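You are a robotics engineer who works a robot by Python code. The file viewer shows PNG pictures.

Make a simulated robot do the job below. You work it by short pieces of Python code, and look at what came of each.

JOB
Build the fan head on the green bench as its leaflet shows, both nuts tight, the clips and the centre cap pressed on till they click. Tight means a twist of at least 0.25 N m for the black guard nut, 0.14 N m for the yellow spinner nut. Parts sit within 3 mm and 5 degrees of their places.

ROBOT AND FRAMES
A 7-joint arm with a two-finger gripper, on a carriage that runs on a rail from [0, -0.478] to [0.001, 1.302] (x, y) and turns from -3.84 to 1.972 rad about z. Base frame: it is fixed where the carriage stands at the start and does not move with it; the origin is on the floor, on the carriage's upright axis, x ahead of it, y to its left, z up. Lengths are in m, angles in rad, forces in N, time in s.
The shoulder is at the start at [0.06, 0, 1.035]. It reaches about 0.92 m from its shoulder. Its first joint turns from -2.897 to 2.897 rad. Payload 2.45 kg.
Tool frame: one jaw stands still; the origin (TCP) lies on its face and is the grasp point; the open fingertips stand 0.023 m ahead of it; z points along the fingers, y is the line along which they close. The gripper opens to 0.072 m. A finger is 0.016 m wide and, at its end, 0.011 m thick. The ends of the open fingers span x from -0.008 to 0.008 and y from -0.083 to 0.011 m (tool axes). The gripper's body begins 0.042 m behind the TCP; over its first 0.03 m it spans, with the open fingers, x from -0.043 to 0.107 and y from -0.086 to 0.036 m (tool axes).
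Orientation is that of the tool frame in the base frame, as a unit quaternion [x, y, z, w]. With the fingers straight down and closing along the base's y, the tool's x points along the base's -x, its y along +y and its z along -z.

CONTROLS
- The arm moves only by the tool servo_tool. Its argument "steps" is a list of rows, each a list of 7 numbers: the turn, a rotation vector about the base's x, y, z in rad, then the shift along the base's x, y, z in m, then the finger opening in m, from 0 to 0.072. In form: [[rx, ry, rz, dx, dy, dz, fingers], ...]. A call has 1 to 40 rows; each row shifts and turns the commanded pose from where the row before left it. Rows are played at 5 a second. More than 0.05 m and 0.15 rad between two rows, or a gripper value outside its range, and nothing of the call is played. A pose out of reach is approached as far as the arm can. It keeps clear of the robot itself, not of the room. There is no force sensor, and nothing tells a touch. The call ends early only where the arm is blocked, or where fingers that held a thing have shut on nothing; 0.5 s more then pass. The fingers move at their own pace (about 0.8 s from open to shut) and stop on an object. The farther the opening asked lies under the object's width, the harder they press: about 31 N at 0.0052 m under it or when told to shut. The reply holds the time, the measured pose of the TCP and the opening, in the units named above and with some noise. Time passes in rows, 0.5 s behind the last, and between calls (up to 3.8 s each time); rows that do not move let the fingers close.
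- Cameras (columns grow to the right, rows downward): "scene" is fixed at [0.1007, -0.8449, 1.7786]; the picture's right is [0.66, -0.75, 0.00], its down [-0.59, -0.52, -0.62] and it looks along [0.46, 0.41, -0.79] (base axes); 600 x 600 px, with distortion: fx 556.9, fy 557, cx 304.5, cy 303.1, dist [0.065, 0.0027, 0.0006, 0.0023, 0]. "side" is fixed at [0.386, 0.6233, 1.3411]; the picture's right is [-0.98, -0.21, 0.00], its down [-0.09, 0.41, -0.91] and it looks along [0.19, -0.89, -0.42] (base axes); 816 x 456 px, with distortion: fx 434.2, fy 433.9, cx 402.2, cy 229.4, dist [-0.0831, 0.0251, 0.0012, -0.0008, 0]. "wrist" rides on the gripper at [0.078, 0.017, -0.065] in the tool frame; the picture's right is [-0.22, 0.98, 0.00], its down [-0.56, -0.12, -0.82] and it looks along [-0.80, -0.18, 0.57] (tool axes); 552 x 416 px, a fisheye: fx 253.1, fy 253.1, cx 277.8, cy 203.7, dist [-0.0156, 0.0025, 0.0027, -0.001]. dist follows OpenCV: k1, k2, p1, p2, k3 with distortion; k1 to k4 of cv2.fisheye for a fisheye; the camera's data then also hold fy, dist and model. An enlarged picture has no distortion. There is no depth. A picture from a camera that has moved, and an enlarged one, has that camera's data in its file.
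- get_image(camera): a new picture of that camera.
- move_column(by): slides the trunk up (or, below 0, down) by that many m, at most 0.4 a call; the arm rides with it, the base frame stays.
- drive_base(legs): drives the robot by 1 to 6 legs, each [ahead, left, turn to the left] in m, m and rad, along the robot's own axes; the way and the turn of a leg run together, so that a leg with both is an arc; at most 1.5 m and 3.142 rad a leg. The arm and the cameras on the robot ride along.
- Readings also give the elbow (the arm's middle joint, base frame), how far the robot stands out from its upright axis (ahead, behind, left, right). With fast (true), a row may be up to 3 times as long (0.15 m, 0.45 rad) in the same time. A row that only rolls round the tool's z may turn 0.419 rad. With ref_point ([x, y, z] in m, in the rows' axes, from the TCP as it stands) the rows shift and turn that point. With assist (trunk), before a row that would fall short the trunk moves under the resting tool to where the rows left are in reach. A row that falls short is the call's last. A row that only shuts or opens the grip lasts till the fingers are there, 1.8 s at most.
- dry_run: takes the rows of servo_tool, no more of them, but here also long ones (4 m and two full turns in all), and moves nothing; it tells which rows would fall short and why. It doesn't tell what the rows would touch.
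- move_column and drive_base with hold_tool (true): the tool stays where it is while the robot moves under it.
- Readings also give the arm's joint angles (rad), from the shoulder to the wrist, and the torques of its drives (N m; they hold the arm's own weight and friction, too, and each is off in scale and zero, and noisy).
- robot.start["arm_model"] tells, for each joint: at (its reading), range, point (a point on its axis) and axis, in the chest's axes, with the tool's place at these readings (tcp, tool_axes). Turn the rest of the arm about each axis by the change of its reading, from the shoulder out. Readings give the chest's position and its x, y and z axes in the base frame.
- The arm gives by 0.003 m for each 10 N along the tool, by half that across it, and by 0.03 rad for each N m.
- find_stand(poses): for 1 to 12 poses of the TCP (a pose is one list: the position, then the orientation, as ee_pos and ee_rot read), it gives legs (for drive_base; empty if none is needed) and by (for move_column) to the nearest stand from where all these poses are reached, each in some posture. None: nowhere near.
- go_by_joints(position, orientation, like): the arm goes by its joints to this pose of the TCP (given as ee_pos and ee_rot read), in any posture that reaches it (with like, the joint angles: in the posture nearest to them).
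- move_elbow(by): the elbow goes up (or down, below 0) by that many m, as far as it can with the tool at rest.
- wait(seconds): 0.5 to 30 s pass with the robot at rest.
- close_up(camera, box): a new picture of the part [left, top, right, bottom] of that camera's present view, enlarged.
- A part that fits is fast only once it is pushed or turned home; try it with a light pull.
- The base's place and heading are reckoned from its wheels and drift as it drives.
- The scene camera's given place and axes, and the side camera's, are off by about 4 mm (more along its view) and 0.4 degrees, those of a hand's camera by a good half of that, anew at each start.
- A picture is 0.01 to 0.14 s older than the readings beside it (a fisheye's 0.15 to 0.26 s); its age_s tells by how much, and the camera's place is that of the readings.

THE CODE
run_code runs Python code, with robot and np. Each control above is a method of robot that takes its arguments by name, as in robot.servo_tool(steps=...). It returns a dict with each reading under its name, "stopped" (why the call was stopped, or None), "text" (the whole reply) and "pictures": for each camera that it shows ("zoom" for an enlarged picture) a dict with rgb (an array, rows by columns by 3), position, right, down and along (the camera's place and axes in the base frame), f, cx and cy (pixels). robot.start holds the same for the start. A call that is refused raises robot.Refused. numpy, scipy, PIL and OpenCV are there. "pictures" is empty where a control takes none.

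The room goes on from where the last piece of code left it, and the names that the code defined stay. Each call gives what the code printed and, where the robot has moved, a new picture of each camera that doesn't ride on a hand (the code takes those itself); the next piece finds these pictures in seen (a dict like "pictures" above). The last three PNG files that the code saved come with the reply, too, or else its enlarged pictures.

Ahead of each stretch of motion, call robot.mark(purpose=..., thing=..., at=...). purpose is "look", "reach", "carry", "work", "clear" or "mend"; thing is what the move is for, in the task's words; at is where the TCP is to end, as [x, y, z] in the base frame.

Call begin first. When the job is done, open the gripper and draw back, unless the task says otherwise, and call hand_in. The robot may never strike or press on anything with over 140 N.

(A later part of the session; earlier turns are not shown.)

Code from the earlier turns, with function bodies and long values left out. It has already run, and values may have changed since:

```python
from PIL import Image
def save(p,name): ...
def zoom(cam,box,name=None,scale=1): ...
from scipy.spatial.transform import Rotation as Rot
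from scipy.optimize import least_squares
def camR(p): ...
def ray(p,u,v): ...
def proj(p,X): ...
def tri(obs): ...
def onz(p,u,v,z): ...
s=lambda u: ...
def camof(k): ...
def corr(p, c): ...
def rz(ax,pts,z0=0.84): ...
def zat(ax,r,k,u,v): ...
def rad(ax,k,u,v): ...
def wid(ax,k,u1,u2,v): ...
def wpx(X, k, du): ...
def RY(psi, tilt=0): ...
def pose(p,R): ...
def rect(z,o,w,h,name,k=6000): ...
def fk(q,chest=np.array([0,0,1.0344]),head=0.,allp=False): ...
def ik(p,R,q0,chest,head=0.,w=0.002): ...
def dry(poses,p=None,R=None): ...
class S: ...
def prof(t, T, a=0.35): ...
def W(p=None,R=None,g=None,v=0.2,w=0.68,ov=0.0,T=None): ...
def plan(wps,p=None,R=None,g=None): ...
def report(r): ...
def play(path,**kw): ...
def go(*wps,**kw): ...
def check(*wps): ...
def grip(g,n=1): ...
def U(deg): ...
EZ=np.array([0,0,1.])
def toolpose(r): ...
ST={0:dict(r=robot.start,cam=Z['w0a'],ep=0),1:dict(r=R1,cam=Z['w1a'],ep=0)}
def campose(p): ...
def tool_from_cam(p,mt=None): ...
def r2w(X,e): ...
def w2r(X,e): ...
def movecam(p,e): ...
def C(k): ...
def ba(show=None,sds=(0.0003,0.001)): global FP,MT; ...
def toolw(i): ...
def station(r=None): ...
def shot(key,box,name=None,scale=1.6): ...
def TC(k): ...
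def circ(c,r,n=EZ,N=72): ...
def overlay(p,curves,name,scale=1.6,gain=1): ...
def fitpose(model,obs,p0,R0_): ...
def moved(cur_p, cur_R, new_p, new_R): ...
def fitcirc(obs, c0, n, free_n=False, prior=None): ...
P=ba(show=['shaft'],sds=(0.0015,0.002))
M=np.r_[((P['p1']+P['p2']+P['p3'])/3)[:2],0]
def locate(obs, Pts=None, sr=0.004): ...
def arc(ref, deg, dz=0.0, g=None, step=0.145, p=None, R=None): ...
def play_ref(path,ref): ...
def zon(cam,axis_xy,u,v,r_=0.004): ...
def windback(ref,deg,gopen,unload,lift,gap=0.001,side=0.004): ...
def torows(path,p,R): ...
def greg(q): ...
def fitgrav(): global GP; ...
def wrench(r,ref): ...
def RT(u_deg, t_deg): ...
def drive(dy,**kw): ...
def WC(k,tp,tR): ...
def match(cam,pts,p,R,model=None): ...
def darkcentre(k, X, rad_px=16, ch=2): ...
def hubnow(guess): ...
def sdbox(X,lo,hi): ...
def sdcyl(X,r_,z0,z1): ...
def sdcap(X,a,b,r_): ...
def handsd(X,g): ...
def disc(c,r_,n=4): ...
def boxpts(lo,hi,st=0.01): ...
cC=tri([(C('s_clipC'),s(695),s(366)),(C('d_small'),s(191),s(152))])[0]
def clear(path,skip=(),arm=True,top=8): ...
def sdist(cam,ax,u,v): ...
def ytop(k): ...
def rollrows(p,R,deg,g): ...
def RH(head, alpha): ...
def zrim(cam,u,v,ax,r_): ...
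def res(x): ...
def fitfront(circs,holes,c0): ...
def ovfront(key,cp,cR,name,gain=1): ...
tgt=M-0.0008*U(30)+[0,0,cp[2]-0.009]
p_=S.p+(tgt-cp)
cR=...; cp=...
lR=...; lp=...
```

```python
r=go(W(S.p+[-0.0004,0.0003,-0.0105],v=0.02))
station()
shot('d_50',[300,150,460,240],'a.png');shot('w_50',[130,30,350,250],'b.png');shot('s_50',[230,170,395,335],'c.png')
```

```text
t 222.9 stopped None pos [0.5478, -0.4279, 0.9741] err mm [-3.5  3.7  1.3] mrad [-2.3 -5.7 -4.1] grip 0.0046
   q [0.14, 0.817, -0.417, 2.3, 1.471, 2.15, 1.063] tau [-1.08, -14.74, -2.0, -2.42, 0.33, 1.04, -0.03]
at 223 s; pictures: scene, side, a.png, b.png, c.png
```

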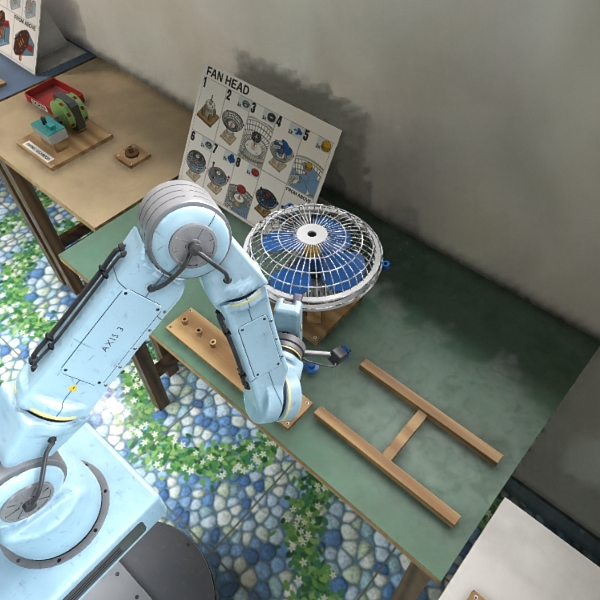

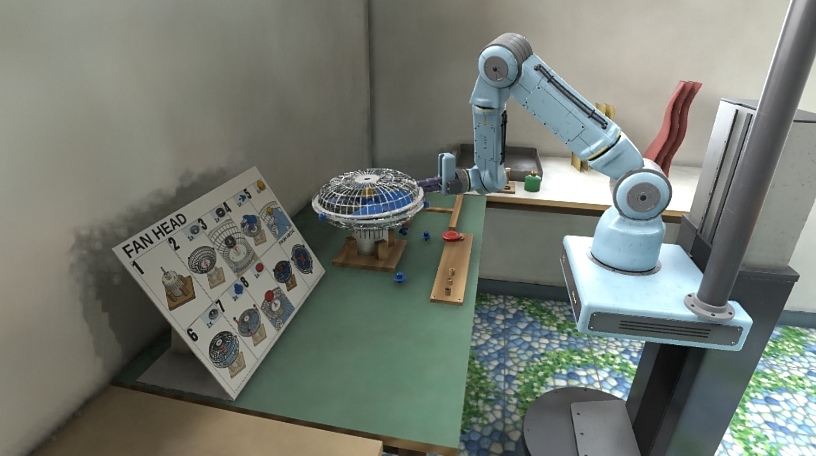

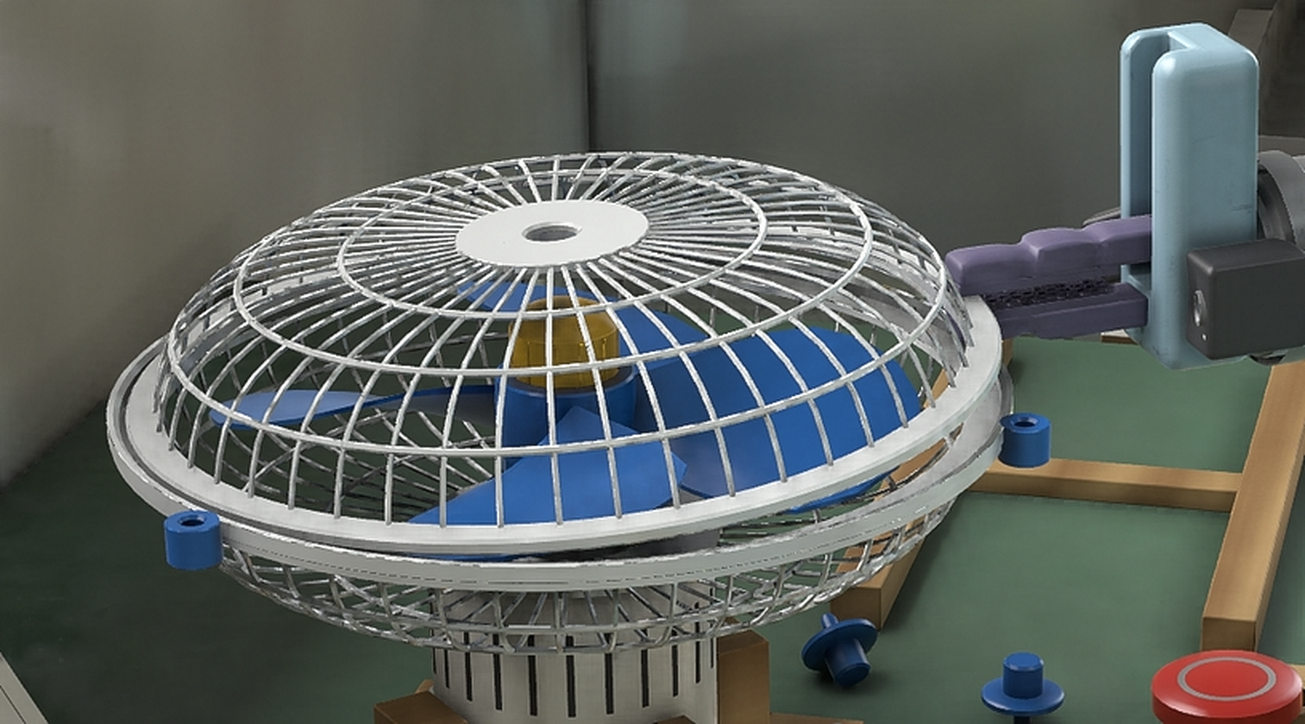

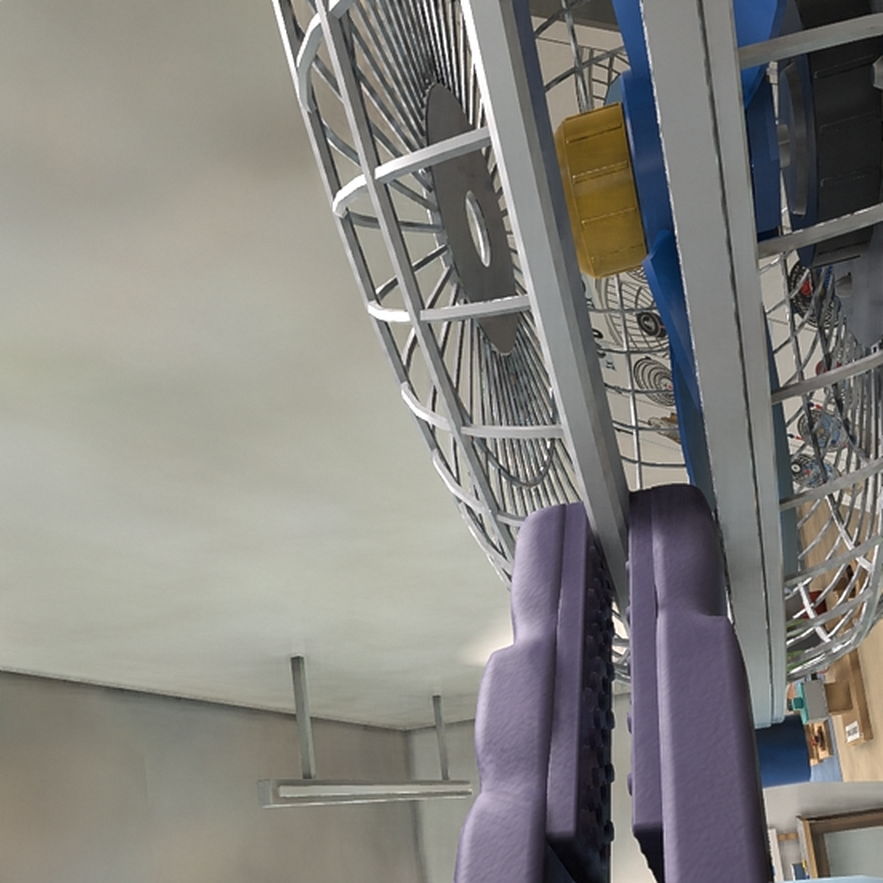

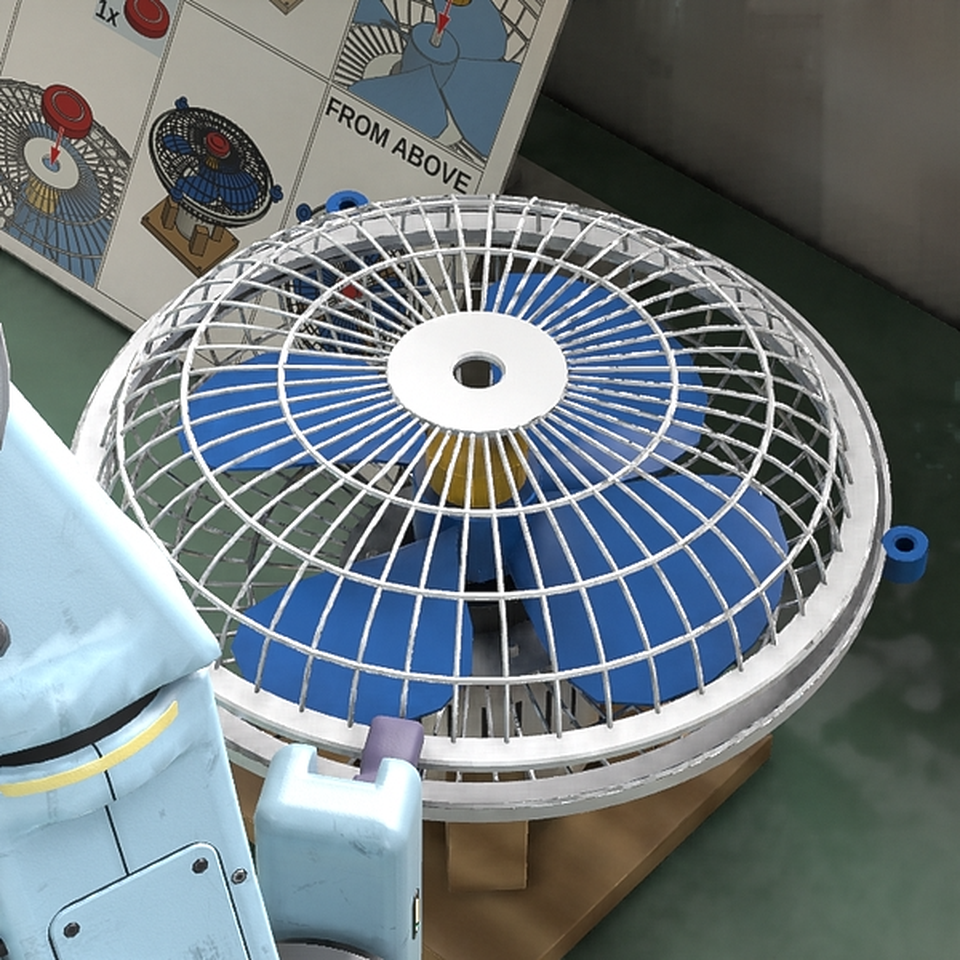

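```python
cp,cR=fitfront([('s_50',0.1363,0.0036,[(76,445),(879,505)]),('s_50',0.1363,0.0,[(490,772)]),('d_50',0.1363,0.003,[(125,418),(1001,340)]),('d_50',0.1363,0,[(470,554)])],[('s_50',(477,371)),('d_50',(552,231))],cp)
print(cp,cp-M,np.degrees(cR.as_rotvec()))
tp,tR=toolpose(S.last);print('tool reading',tp,tp-S.p, tR.apply([0,0,1]),tR.apply([1,0,0]))
tip=tp+tR.apply([0,0,0.0236]);print('tip',tip,np.linalg.norm((tip-M)[:2]))
cw=WC('w_50',tp,tR);n=cR.apply(EZ)
def arcpts(c,r,a0,a1,R=None,N=60):
    a=np.radians(np.linspace(a0,a1,N));X=r*np.c_[np.cos(a),np.sin(a),0*a]
    return np.array(c)+(X if R is None else R.apply(X))
overlay(cw,[arcpts(M+[0,0,0.9587],0.141,185,260),arcpts(cp,0.1363,185,260,cR),arcpts(cp+0.0036*n,0.1363,185,260,cR),circ(P['K2'],0.008),tp+tR.apply([[0.008,0,-0.02],[0.008,0,0.0236],[0.008,0.011,0.0236],[0.008,0.011,-0.02]])],'a.png')
shot('d_50b',[405,175,445,200],'b.png');shot('w_50b',[255,135,335,215],'c.png')
```

```text
res [-0.4 -0.  -0.5 -0.6 -0.9 -0.4  0.7 -0.6 -0.1 -0. ]
[ 0.6779 -0.3514  0.9641] [-0.0005 -0.      0.9641] [-1.8798  3.2971  0.    ]
tool reading [ 0.5478 -0.4279  0.9741] [-0.0035  0.0037  0.0013] [ 0.8658  0.4989 -0.0395] [ 0.4991 -0.8665 -0.0033]
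tip [ 0.5682 -0.4161  0.9732] 0.12778386087960883
at 223 s; pictures: a.png, b.png, c.png
```

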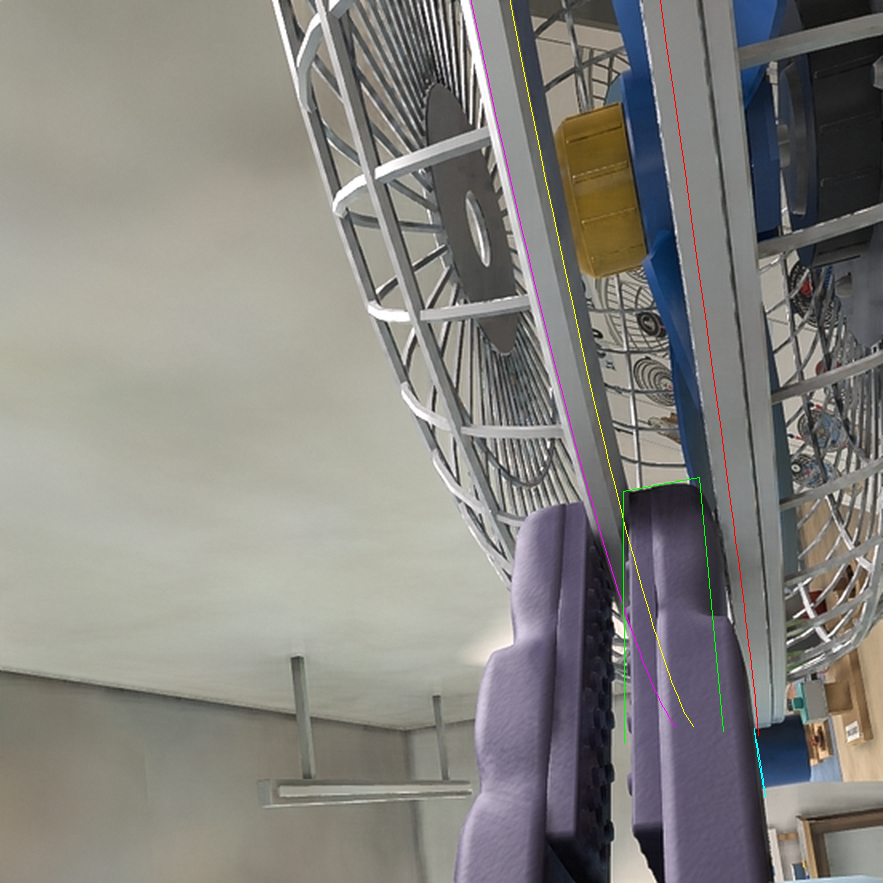

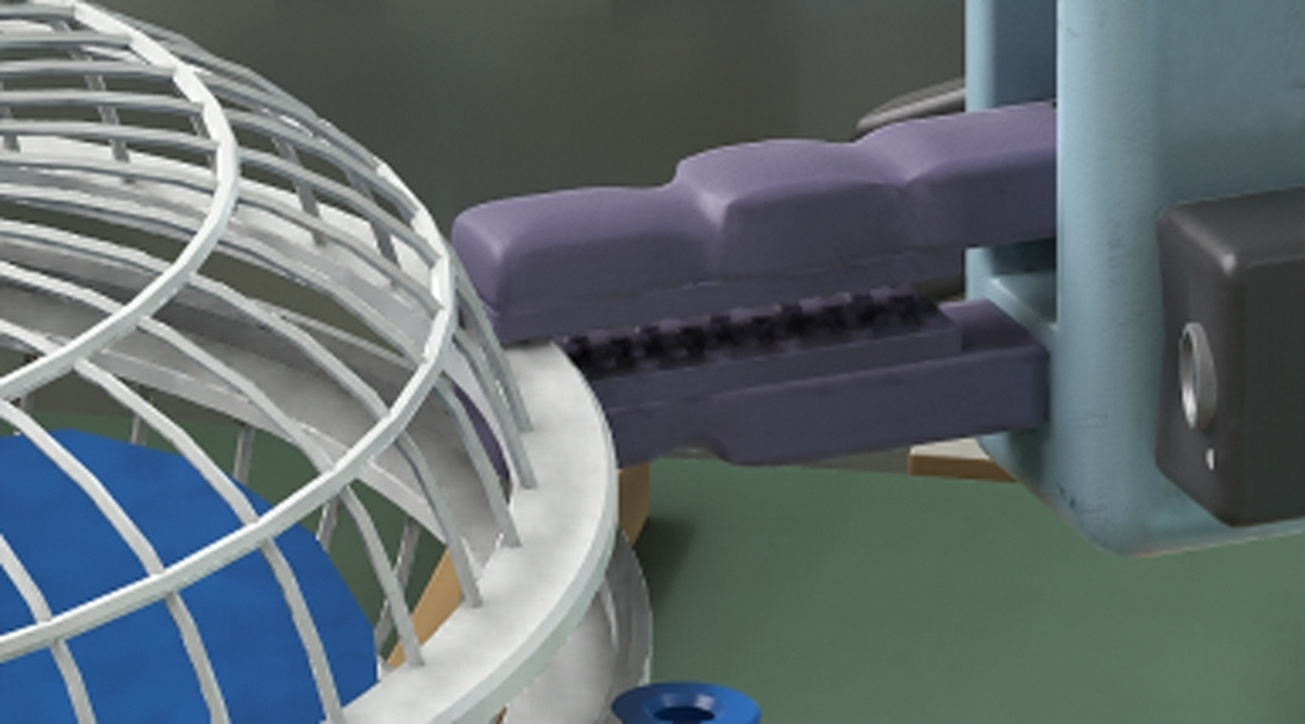

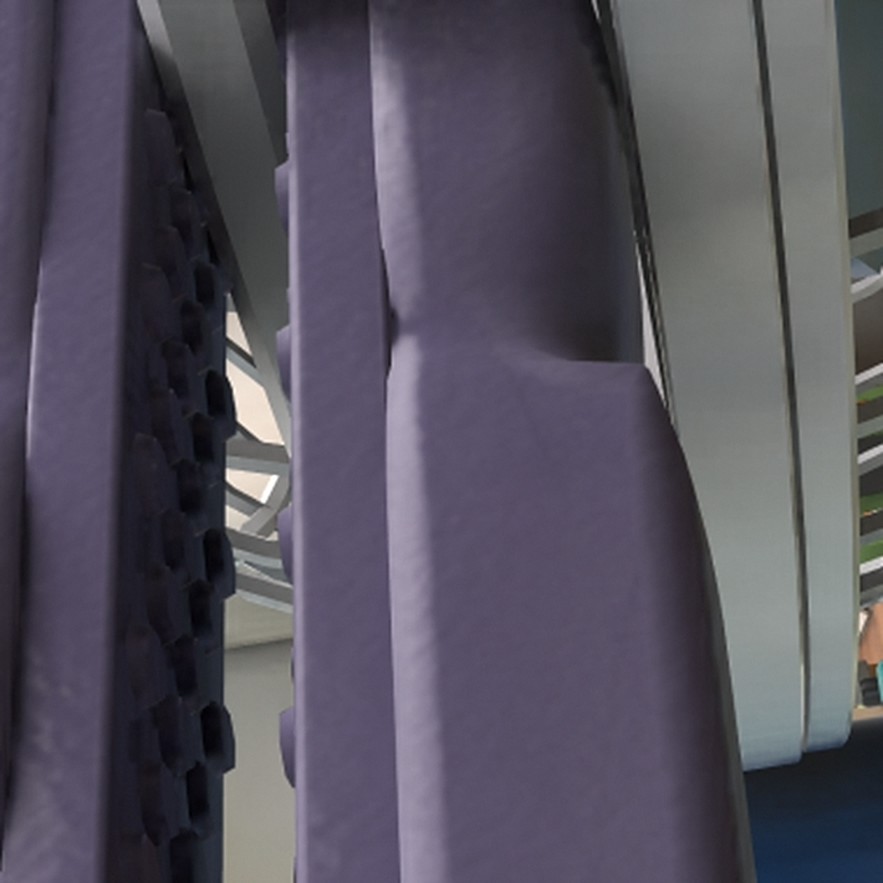

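```python
c49=np.array([0.6784,-0.3521,0.9721]);R49=Rot.from_rotvec(np.radians([-2.0,4.03,0]));cam=C('d_49b')
def inG(cam,uv,c,R):
    o,d=ray(cam,s(uv[0]),s(uv[1]));return R.inv().apply(o-c),R.inv().apply(d)
for uv in [(803,378),(893,388),(993,393),(720,364),(647,344),(585,319),(540,291),(503,260),(483,229),(474,196),(421,195)]:
    o,d=inG(cam,uv,c49,R49);X=o+d*(0.0036-o[2])/d[2];print(uv,round(np.hypot(*X[:2]),4),round(np.degrees(np.arctan2(X[1],X[0])),1))
for base,pts_ in [((540,291),[(541,260),(545,222),(556,195),(570,178),(600,150),(640,125)]),((503,260),[(505,225),(510,190),(522,165),(537,147)])]:
    o,d=inG(cam,base,c49,R49);X=o+d*(0.0036-o[2])/d[2];a=np.arctan2(X[1],X[0]);nn=np.array([-np.sin(a),np.cos(a),0])
    for uv in pts_:
        o,d=inG(cam,uv,c49,R49);X=o-d*(o@nn)/(d@nn);print('   ',round(np.hypot(*X[:2]),4),round(X[2],4))
# radial place of the tool against the guard from the wrist picture
for nm,pts_ in [('A',[(487,134),(430,154),(378,172),(350,192)]),('B',[(528,302),(470,310),(420,315),(385,313)]),('C',[(563,431),(505,431),(458,430),(425,415)])]:
    o,d=inG(cw,pts_[2],cp,cR);X=o+d*(0.024-o[2])/d[2];print(nm,'ring pt r',np.hypot(*X[:2]),np.degrees(np.arctan2(X[1],X[0])))
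shot('d_50c',[315,190,335,215],'a.png');shot('s_50c',[280,280,320,320],'b.png')
```

```text
(803, 378) 0.1258 75.3
(893, 388) 0.1259 82.7
(993, 393) 0.126 90.4
(720, 364) 0.1262 67.9
(647, 344) 0.1262 60.4
(585, 319) 0.1261 52.6
(540, 291) 0.1258 45.2
(503, 260) 0.1262 37.4
(483, 229) 0.1262 30.3
(474, 196) 0.1264 23.0
(421, 195) 0.1354 21.3
    0.1248 0.0088
    0.123 0.015
    0.1204 0.0189
    0.1176 0.0211
    0.1117 0.0244
    0.1042 0.0267
    0.1249 0.0095
    0.1231 0.0153
    0.1204 0.0191
    0.1175 0.0216
A ring pt r 0.11754068360568257 -126.22105850357212
B ring pt r 0.11855790626711125 -133.94660773086966
C ring pt r 0.11982387435276991 -141.33362075973542
at 223 s; pictures: a.png, b.png
```

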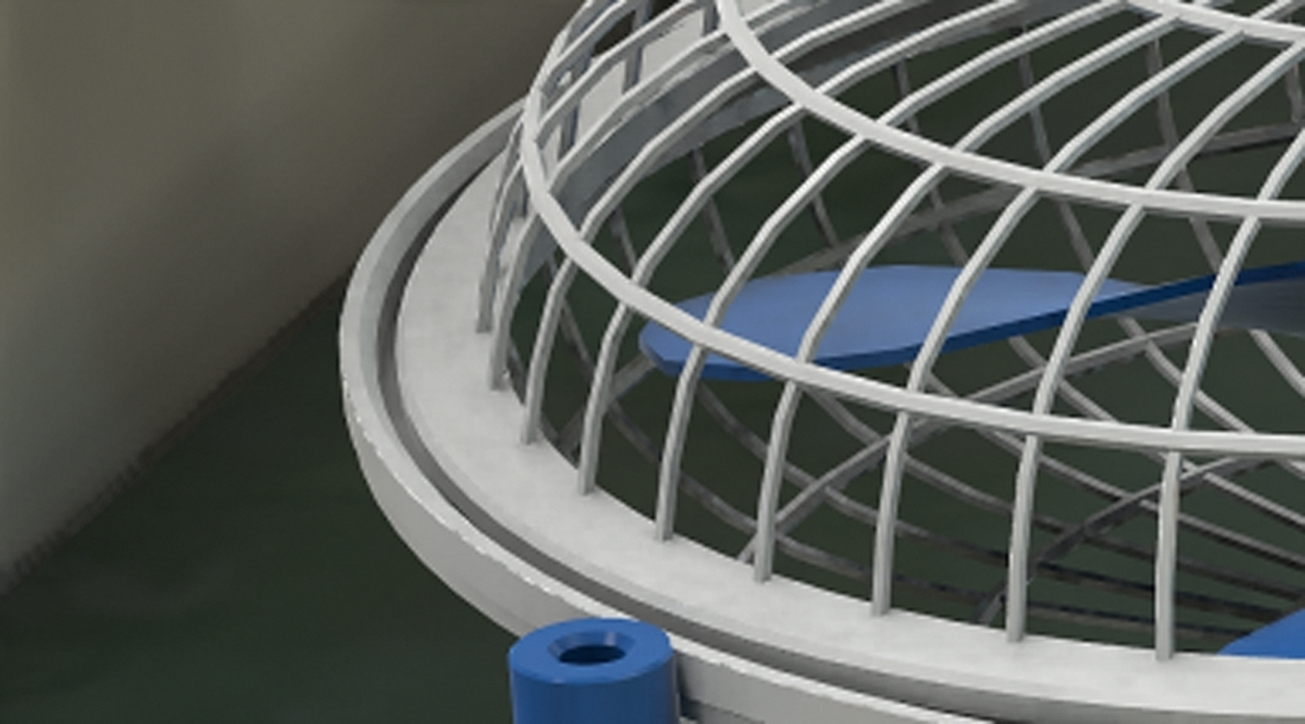

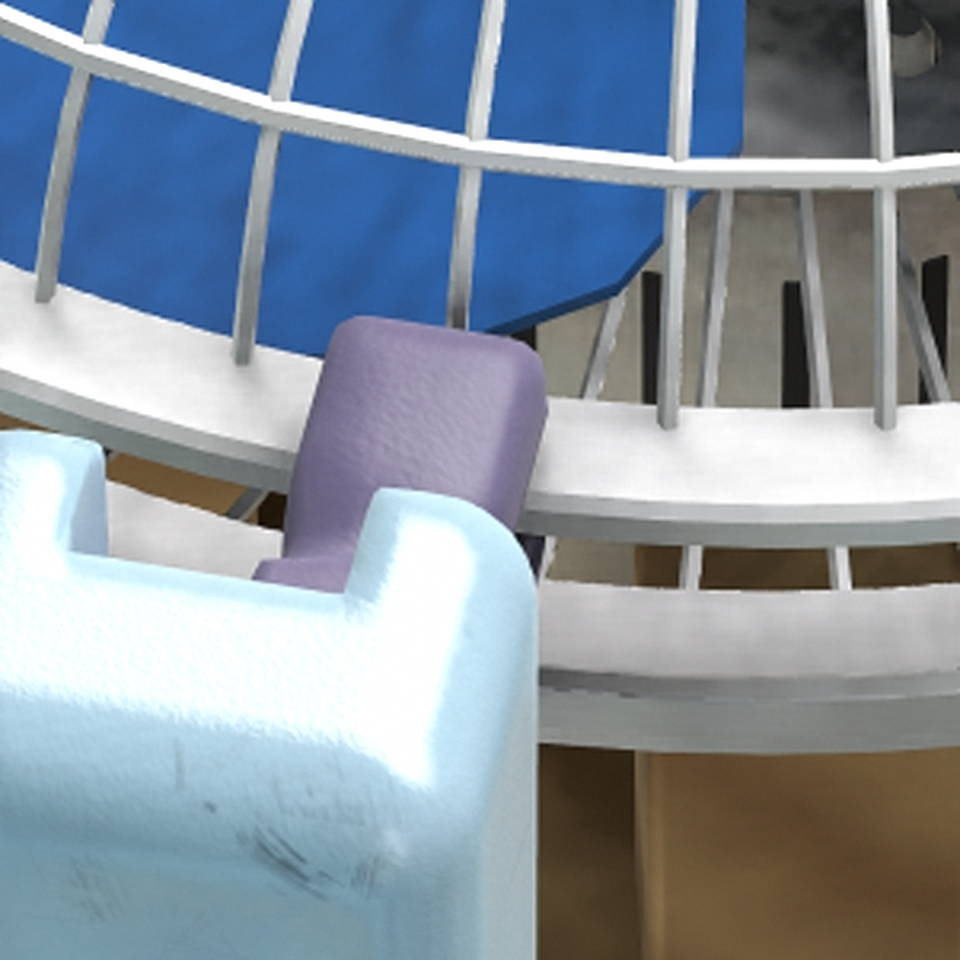

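```python
dome=np.array([(0.1263,0.0036),(0.1256,0.009),(0.124,0.016),(0.1205,0.023),(0.118,0.026),(0.11,0.032),(0.097,0.039),(0.065,0.045)])
dome=np.concatenate([np.linspace(a,b,20) for a,b in zip(dome[:-1],dome[1:])])
LIP=0.9602;rT0,zT0,a0=0.1285,0.9732,2.47
def state(al,rT,g):
    a=np.radians(al);zT=LIP+min(0.011*np.cos(a),max(0,0.1415-rT)/np.tan(a))+0.0020
    ze=zT+max(0,0.136-rT)*np.tan(a) if rT<0.137 else LIP
    t=(ze-0.9552)/0.272;D=np.c_[dome[:,0]-t*dome[:,1],ze+dome[:,1]-t*(0.136-dome[:,0])]-[rT,zT]
    zz=D@[-np.cos(a),-np.sin(a)];e=D@[-np.sin(a),np.cos(a)]
    return zT,ze,sdbox(np.c_[0*e,e,zz],[-1,g,-0.06],[1,g+0.011,0]).min()
for g_ in (0.016,0.018,0.02,0.024):
    print(g_,[(al,round(next(r_ for r_ in np.arange(0.1285,0.15,0.0002) if state(al,r_,g_)[2]>0.0015),4)) for al in (3,10,15,20,25,30,35,40,45)])
```

```text
0.016 [(3, np.float64(0.1285)), (10, np.float64(0.1285)), (15, np.float64(0.1291)), (20, np.float64(0.1307)), (25, np.float64(0.1325)), (30, np.float64(0.1343)), (35, np.float64(0.1367)), (40, np.float64(0.1371)), (45, np.float64(0.1419))]
0.018 [(3, np.float64(0.1285)), (10, np.float64(0.1285)), (15, np.float64(0.1291)), (20, np.float64(0.1307)), (25, np.float64(0.1325)), (30, np.float64(0.1343)), (35, np.float64(0.1369)), (40, np.float64(0.1371)), (45, np.float64(0.1425))]
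0.02 [(3, np.float64(0.1285)), (10, np.float64(0.1285)), (15, np.float64(0.1285)), (20, np.float64(0.1305)), (25, np.float64(0.1325)), (30, np.float64(0.1343)), (35, np.float64(0.1369)), (40, np.float64(0.1371)), (45, np.float64(0.1431))]
0.024 [(3, np.float64(0.1285)), (10, np.float64(0.1285)), (15, np.float64(0.1285)), (20, np.float64(0.1299)), (25, np.float64(0.1321)), (30, np.float64(0.1341)), (35, np.float64(0.1369)), (40, np.float64(0.1371)), (45, np.float64(0.1435))]
at 223 s; pictures: none, as the robot has not moved
```

```python
T0=S.p+S.R.apply([0,0,0.0236]);Rs0=S.R;ax=np.cross(EZ,U(30))
als=[2.47,10,15,20,25,30,35,40,42];rts=[0.1285,0.1288,0.1295,0.131,0.1328,0.1348,0.137,0.1405,0.144]
path=[(S.p,S.R,0.012),(S.p,S.R,0.018)]
n=14
for i in range(1,n+1):
    al=2.47+(42-2.47)*prof(i/n*2.8,2.8,0.2);rT=np.interp(al,als,rts);zT=max(state(al,rT,0.018)[0],0.9665)
    R=Rot.from_rotvec(ax*np.radians(al-2.47))*Rs0;T=T0-(rT-rT0)*U(30)+[0,0,zT-zT0];path.append((T-R.apply([0,0,0.0236]),R,0.018));print(round(al,1),round(rT,4),round(zT,4),R.apply([0,0,1]))
print(robot.dry_run(steps=torows(path,S.p,S.R))['text'])
robot.mark(purpose='clear',thing='front guard',at=list(path[-1][0]))
r=play(path)
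station()
shot('d_51',[300,150,460,240],'a.png');shot('w_51',[130,30,350,250],'b.png');shot('s_51',[230,170,395,335],'c.png')
```

```text
2.8 0.1285 0.9732 [ 0.8632  0.5024 -0.0493]
4.8 0.1286 0.9732 [ 0.8613  0.5012 -0.0833]
8.1 0.1287 0.9731 [ 0.8556  0.498  -0.1413]
11.6 0.129 0.973 [ 0.8464  0.4927 -0.202 ]
15.2 0.1296 0.9728 [ 0.8341  0.4855 -0.2619]
18.7 0.1306 0.9726 [ 0.8185  0.4766 -0.3208]
22.2 0.1318 0.9724 [ 0.7999  0.4658 -0.3785]
25.8 0.1331 0.9721 [ 0.7782  0.4533 -0.4348]
29.3 0.1345 0.9718 [ 0.7535  0.439  -0.4894]
32.8 0.136 0.9707 [ 0.726   0.4231 -0.5421]
36.4 0.1379 0.967 [ 0.6957  0.4056 -0.5929]
39.7 0.1403 0.9665 [ 0.6645  0.3876 -0.6389]
41.7 0.1434 0.9665 [ 0.6453  0.3765 -0.6647]
42.0 0.144 0.9665 [ 0.6418  0.3745 -0.6692]
every row is in reach
t 227.0 stopped None pos [0.5406, -0.4335, 0.9832] err mm [-2.5  2.8  2.3] mrad [-12.9  -6.3  -0.4] grip 0.018
   q [-0.304, 0.667, -0.922, 2.225, 1.45, 1.337, 1.943] tau [-0.43, -12.49, -3.87, -4.41, 0.59, 0.84, -0.13]
at 227 s; pictures: scene, side, a.png, b.png, c.png
```

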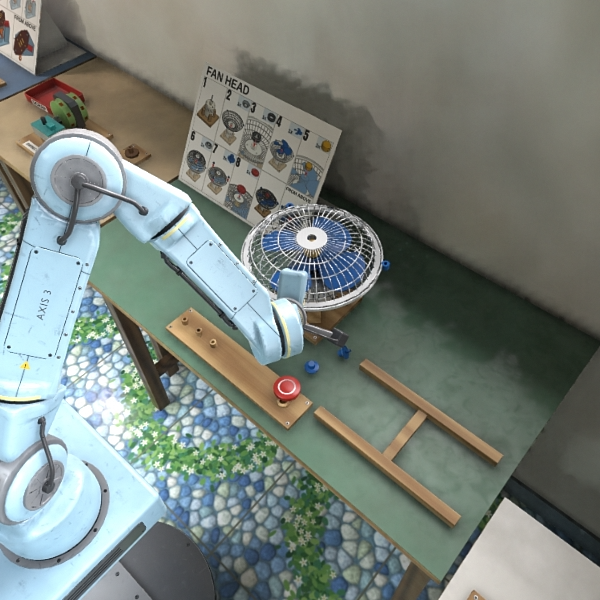

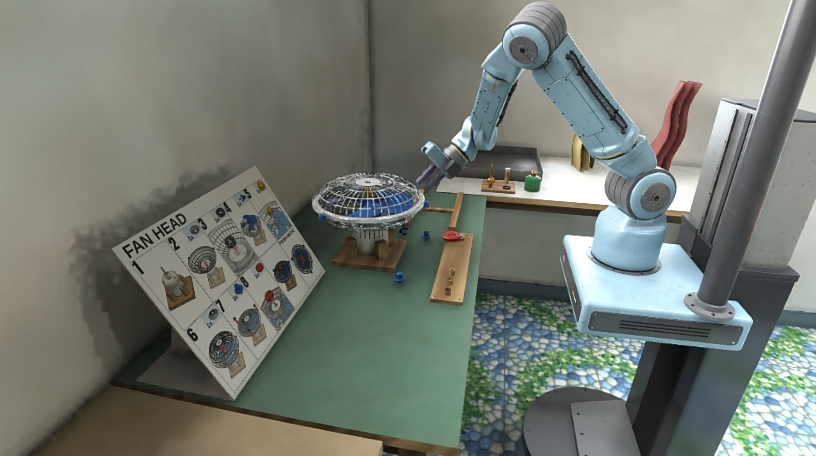

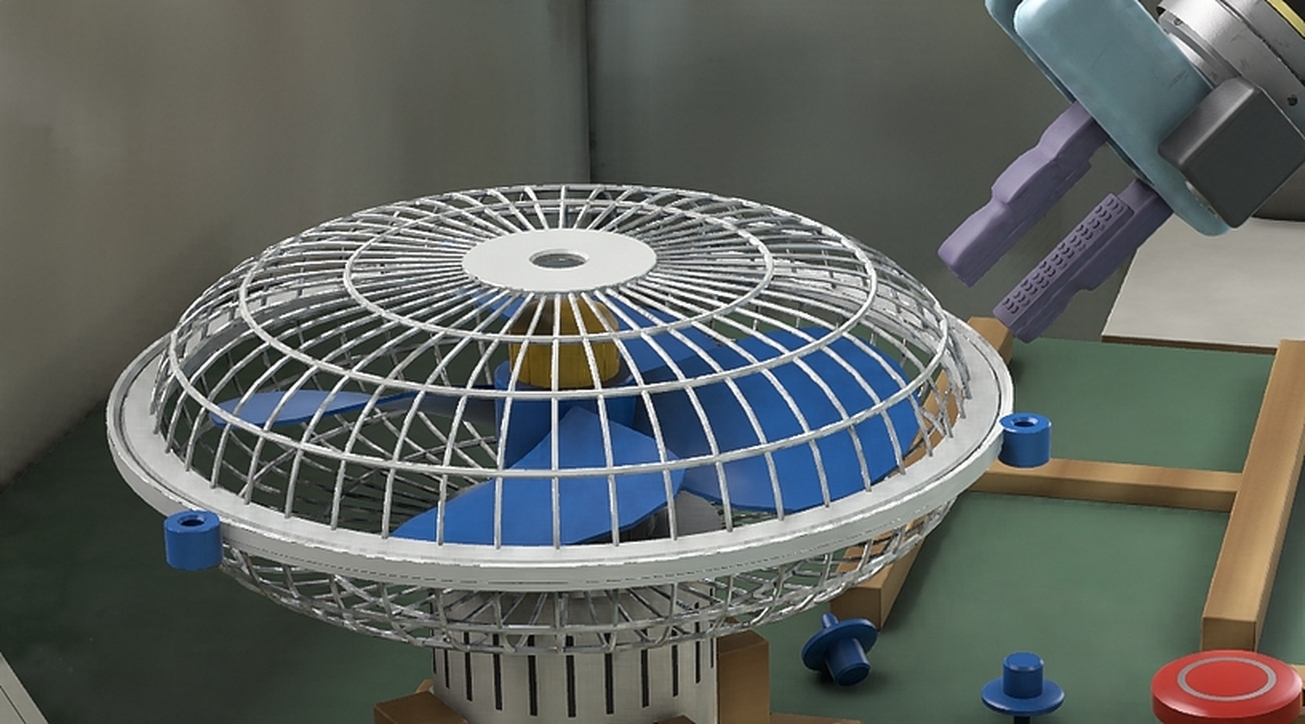

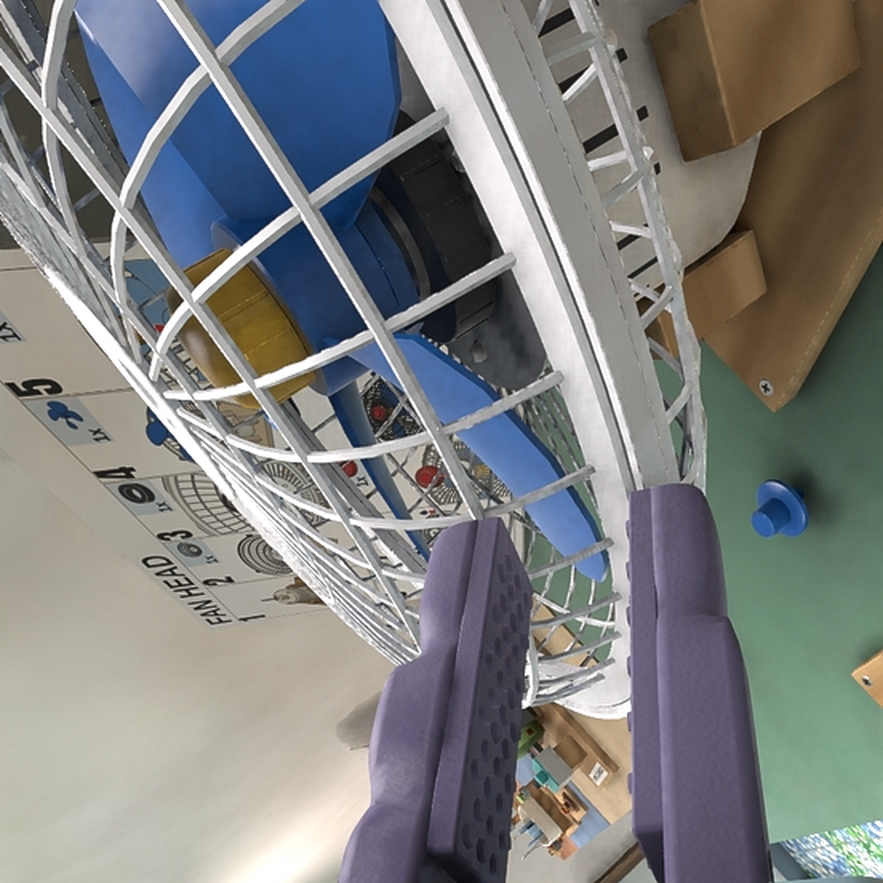

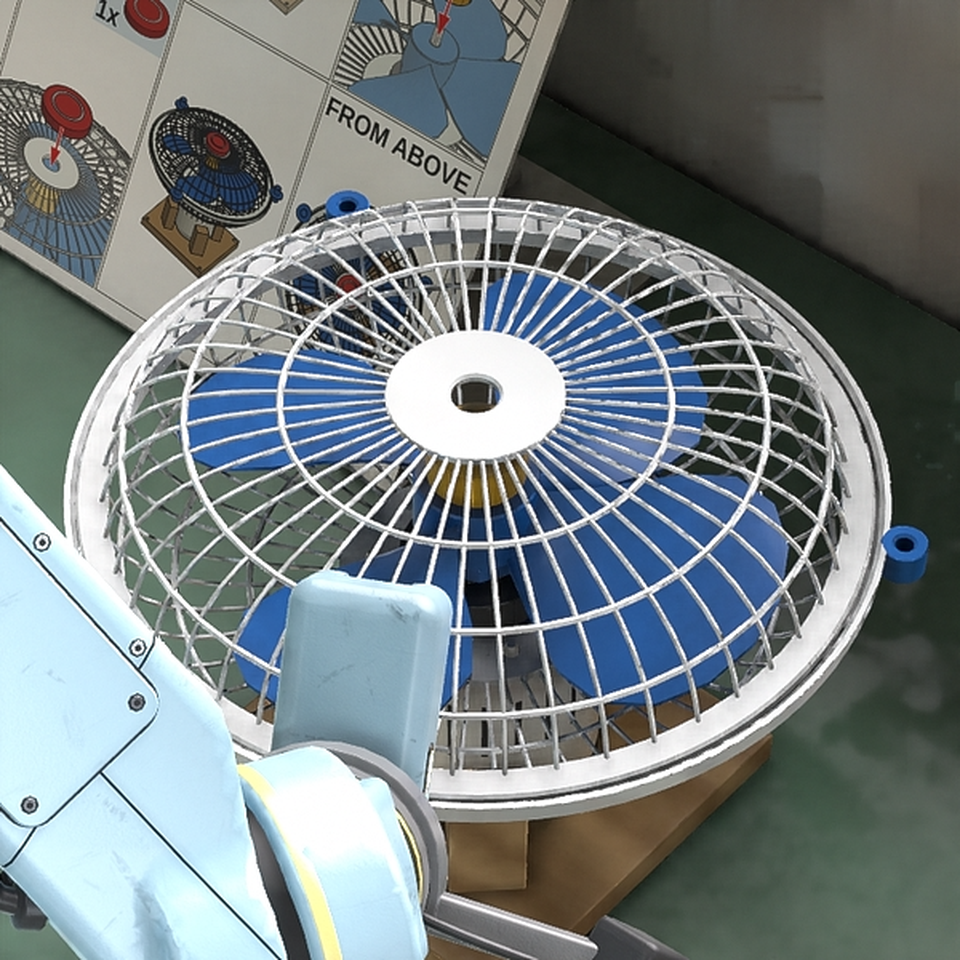

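```python
HOLE=tri([(C('s_51'),s(475),s(392)),(C('d_51'),s(559),s(259))]);print(HOLE)
shot('s_51c',[295,335,360,390],'a.png');shot('d_51c',[393,220,441,247],'b.png')
Image.fromarray(ST[max(ST)]['cam']['rgb']).resize((1104,832),Image.LANCZOS).save('c.png')
```

```text
(array([ 0.6787, -0.3501,  1.001 ]), array([0.0001, 0.0001]))
at 227 s; pictures: a.png, b.png, c.png
```

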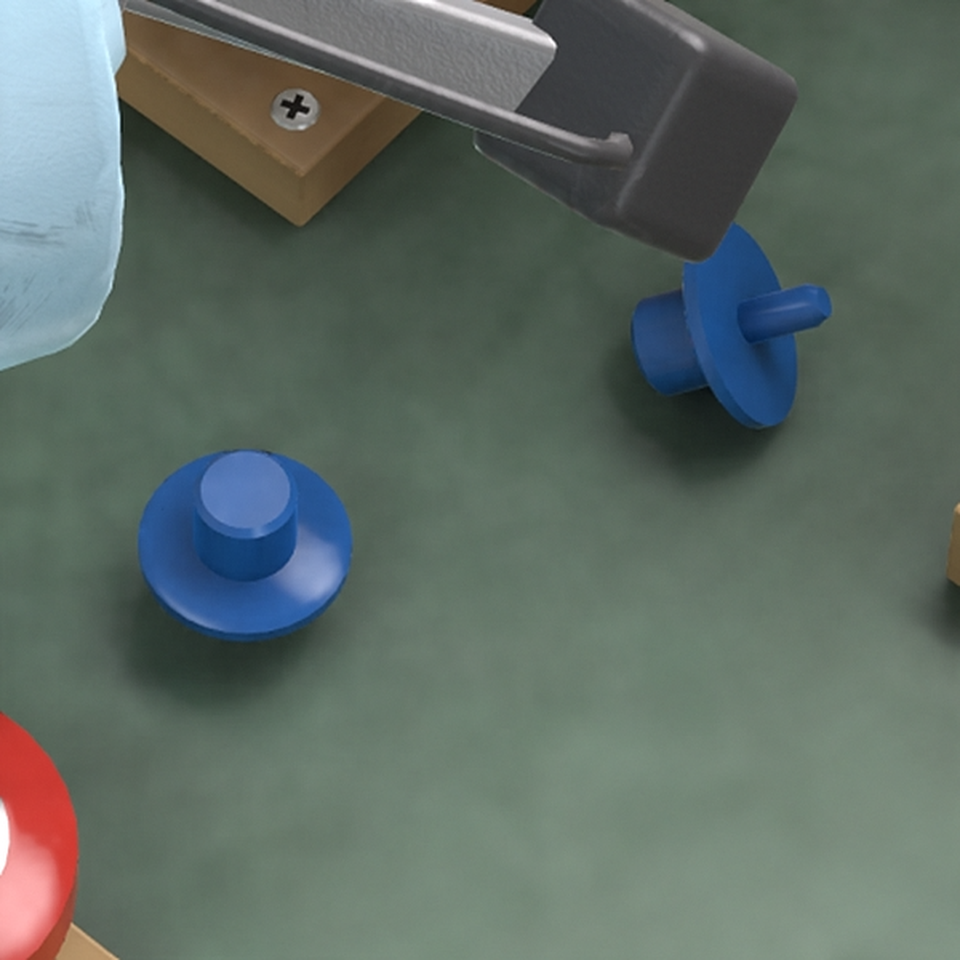

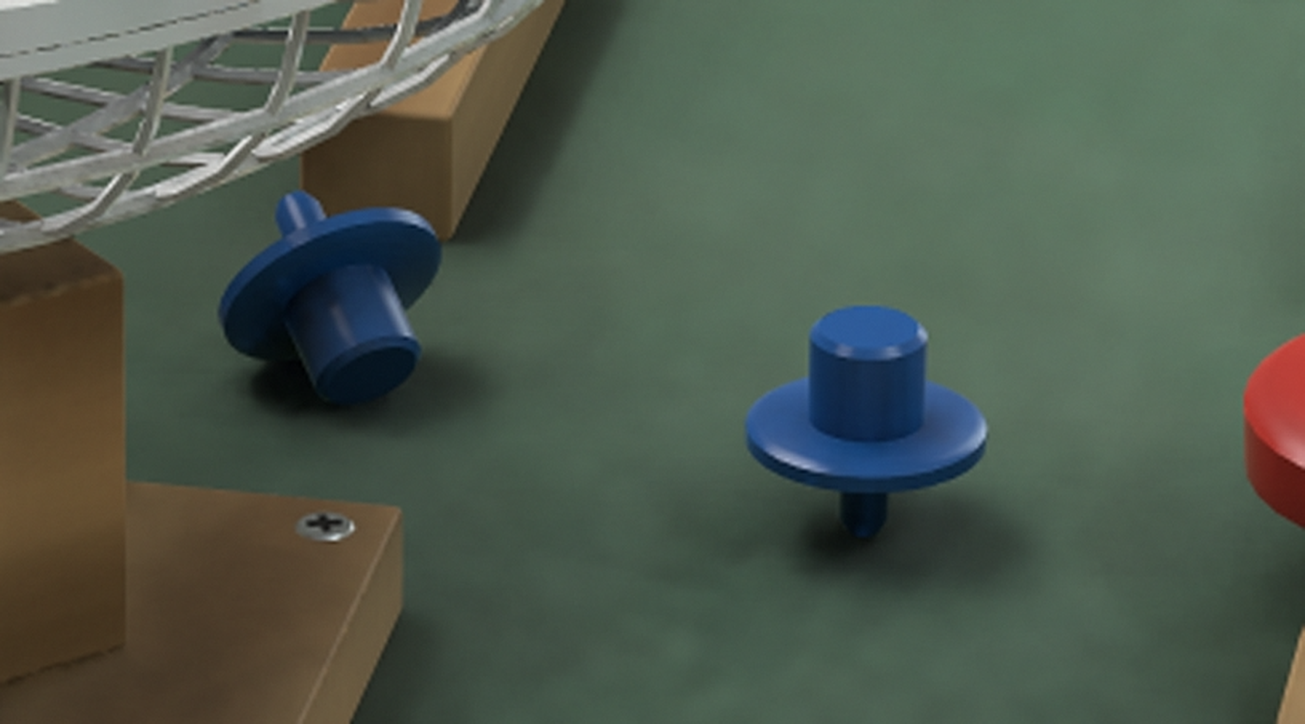

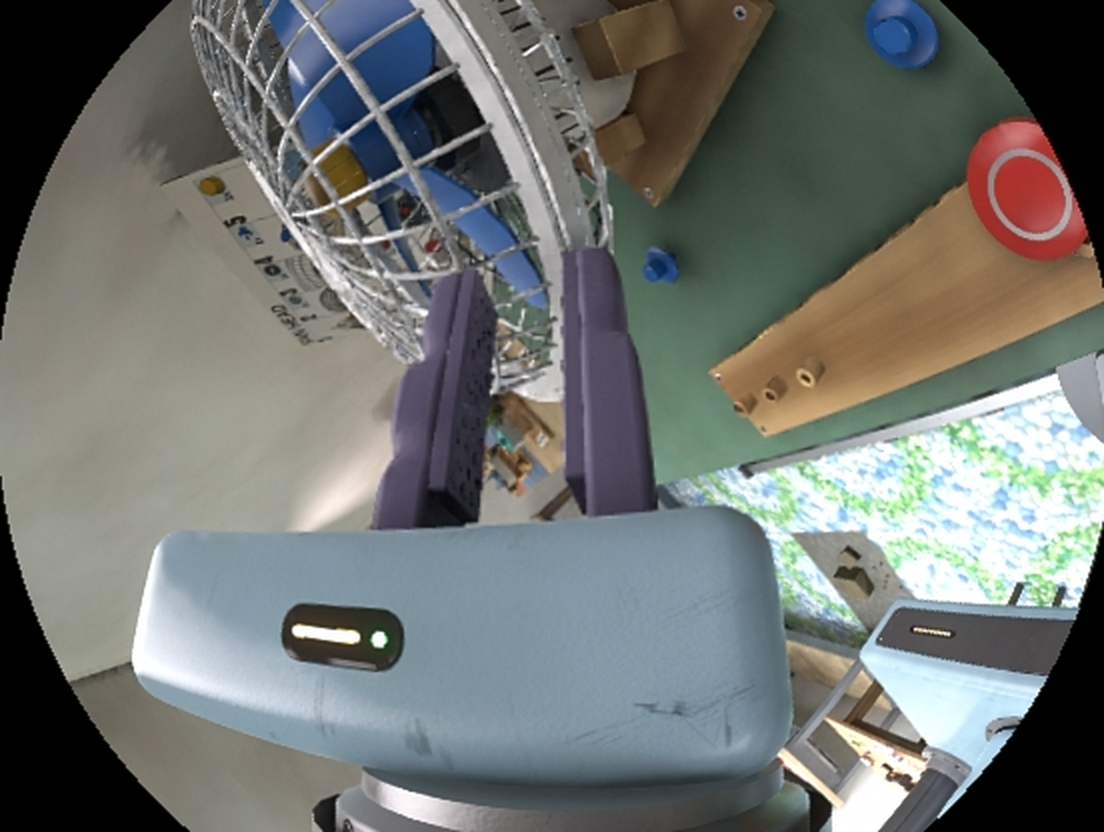

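```python
HOLE=HOLE[0] if isinstance(HOLE,tuple) else HOLE
cs,cd=C('s_51c'),C('d_51c')
Bt=tri([(cs,s(245),s(489)),(cd,s(868),s(326))]);print(Bt,P['clipB'])
Bt=Bt[0]
def clipcurves(top,n):
    # n: from pin toward knob top
    n=np.array(n,float)/np.linalg.norm(n)
    return [circ(top-h*n,r_,n) for h,r_ in CLP]
CLP=[(0,0.006),(0.001,0.007),(0.0117,0.007),(0.0135,0.0145),(0.015,0.0145),(0.015,0.003),(0.0245,0.003),(0.027,0.0015)]
overlay(cs,clipcurves(Bt,EZ),'a.png',gain=1.4)
def fitclip(obs,top0,n0):
    # obs: (camera, depth below top, radius (0: a point on the axis), pixel list)
    n0=np.array(n0,float)/np.linalg.norm(n0)
    def res(x):
        n=Rot.from_rotvec(x[3:]).apply(n0);r_=[]
        for cam,h,rad_,pts in obs:
            c=x[:3]-h*n
            if rad_==0: r_+=list(proj(cam,c)[0]-s(np.array(pts[0],float)));continue
            q=proj(cam,circ(c,rad_,n,N=720))
            for uv in pts:
                uv=s(np.array(uv,float));j=np.argmin(np.linalg.norm(q[:-1]-uv,axis=1));t=q[j+1]-q[j];r_.append((t[0]*(uv-q[j])[1]-t[1]*(uv-q[j])[0])/np.linalg.norm(t))
        return r_+list(x[3:]*0.1)
    o=least_squares(res,np.r_[top0,0,0,0],x_scale=[.001]*3+[.05]*3,diff_step=None);print('  res',np.round(o.fun[:-3],1));return o.x[:3],Rot.from_rotvec(o.x[3:]).apply(n0)
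n0=np.array([-0.45,0.7,-0.55])
Ct,Cn=fitclip([(cs,0.027,0,[(822,302)]),(cs,0.015,0,[(752,322)]),(cd,0,0,[(368,375)]),(cd,0.027,0,[(295,199)]),(cs,0.015,0.0145,[(765,428),(797,365)]),(cs,0.001,0.007,[(631,330)])],cC+0.014*n0,n0)
print(Ct,Cn,'azimuth of knob',np.degrees(np.arctan2(Cn[1],Cn[0])),'elev',np.degrees(np.arcsin(Cn[2])))
overlay(cs,clipcurves(Bt,EZ)+clipcurves(Ct,Cn),'a.png',gain=1.4);overlay(cd,clipcurves(Bt,EZ)+clipcurves(Ct,Cn),'b.png',gain=1.4)
```

```text
(array([ 0.5482, -0.4647,  0.8249]), array([0., 0.])) [ 0.548  -0.4645  0.8248]
  res [ 0.8  1.  -3.2  0.5  0.2  0.1 -0.1 -0.1 -1.5  0.5 -1.7]
[ 0.6133 -0.4835  0.8029] [-0.4931  0.6879 -0.5325] azimuth of knob 125.63387122325702 elev -32.17489635899425
at 227 s; pictures: a.png, b.png
```

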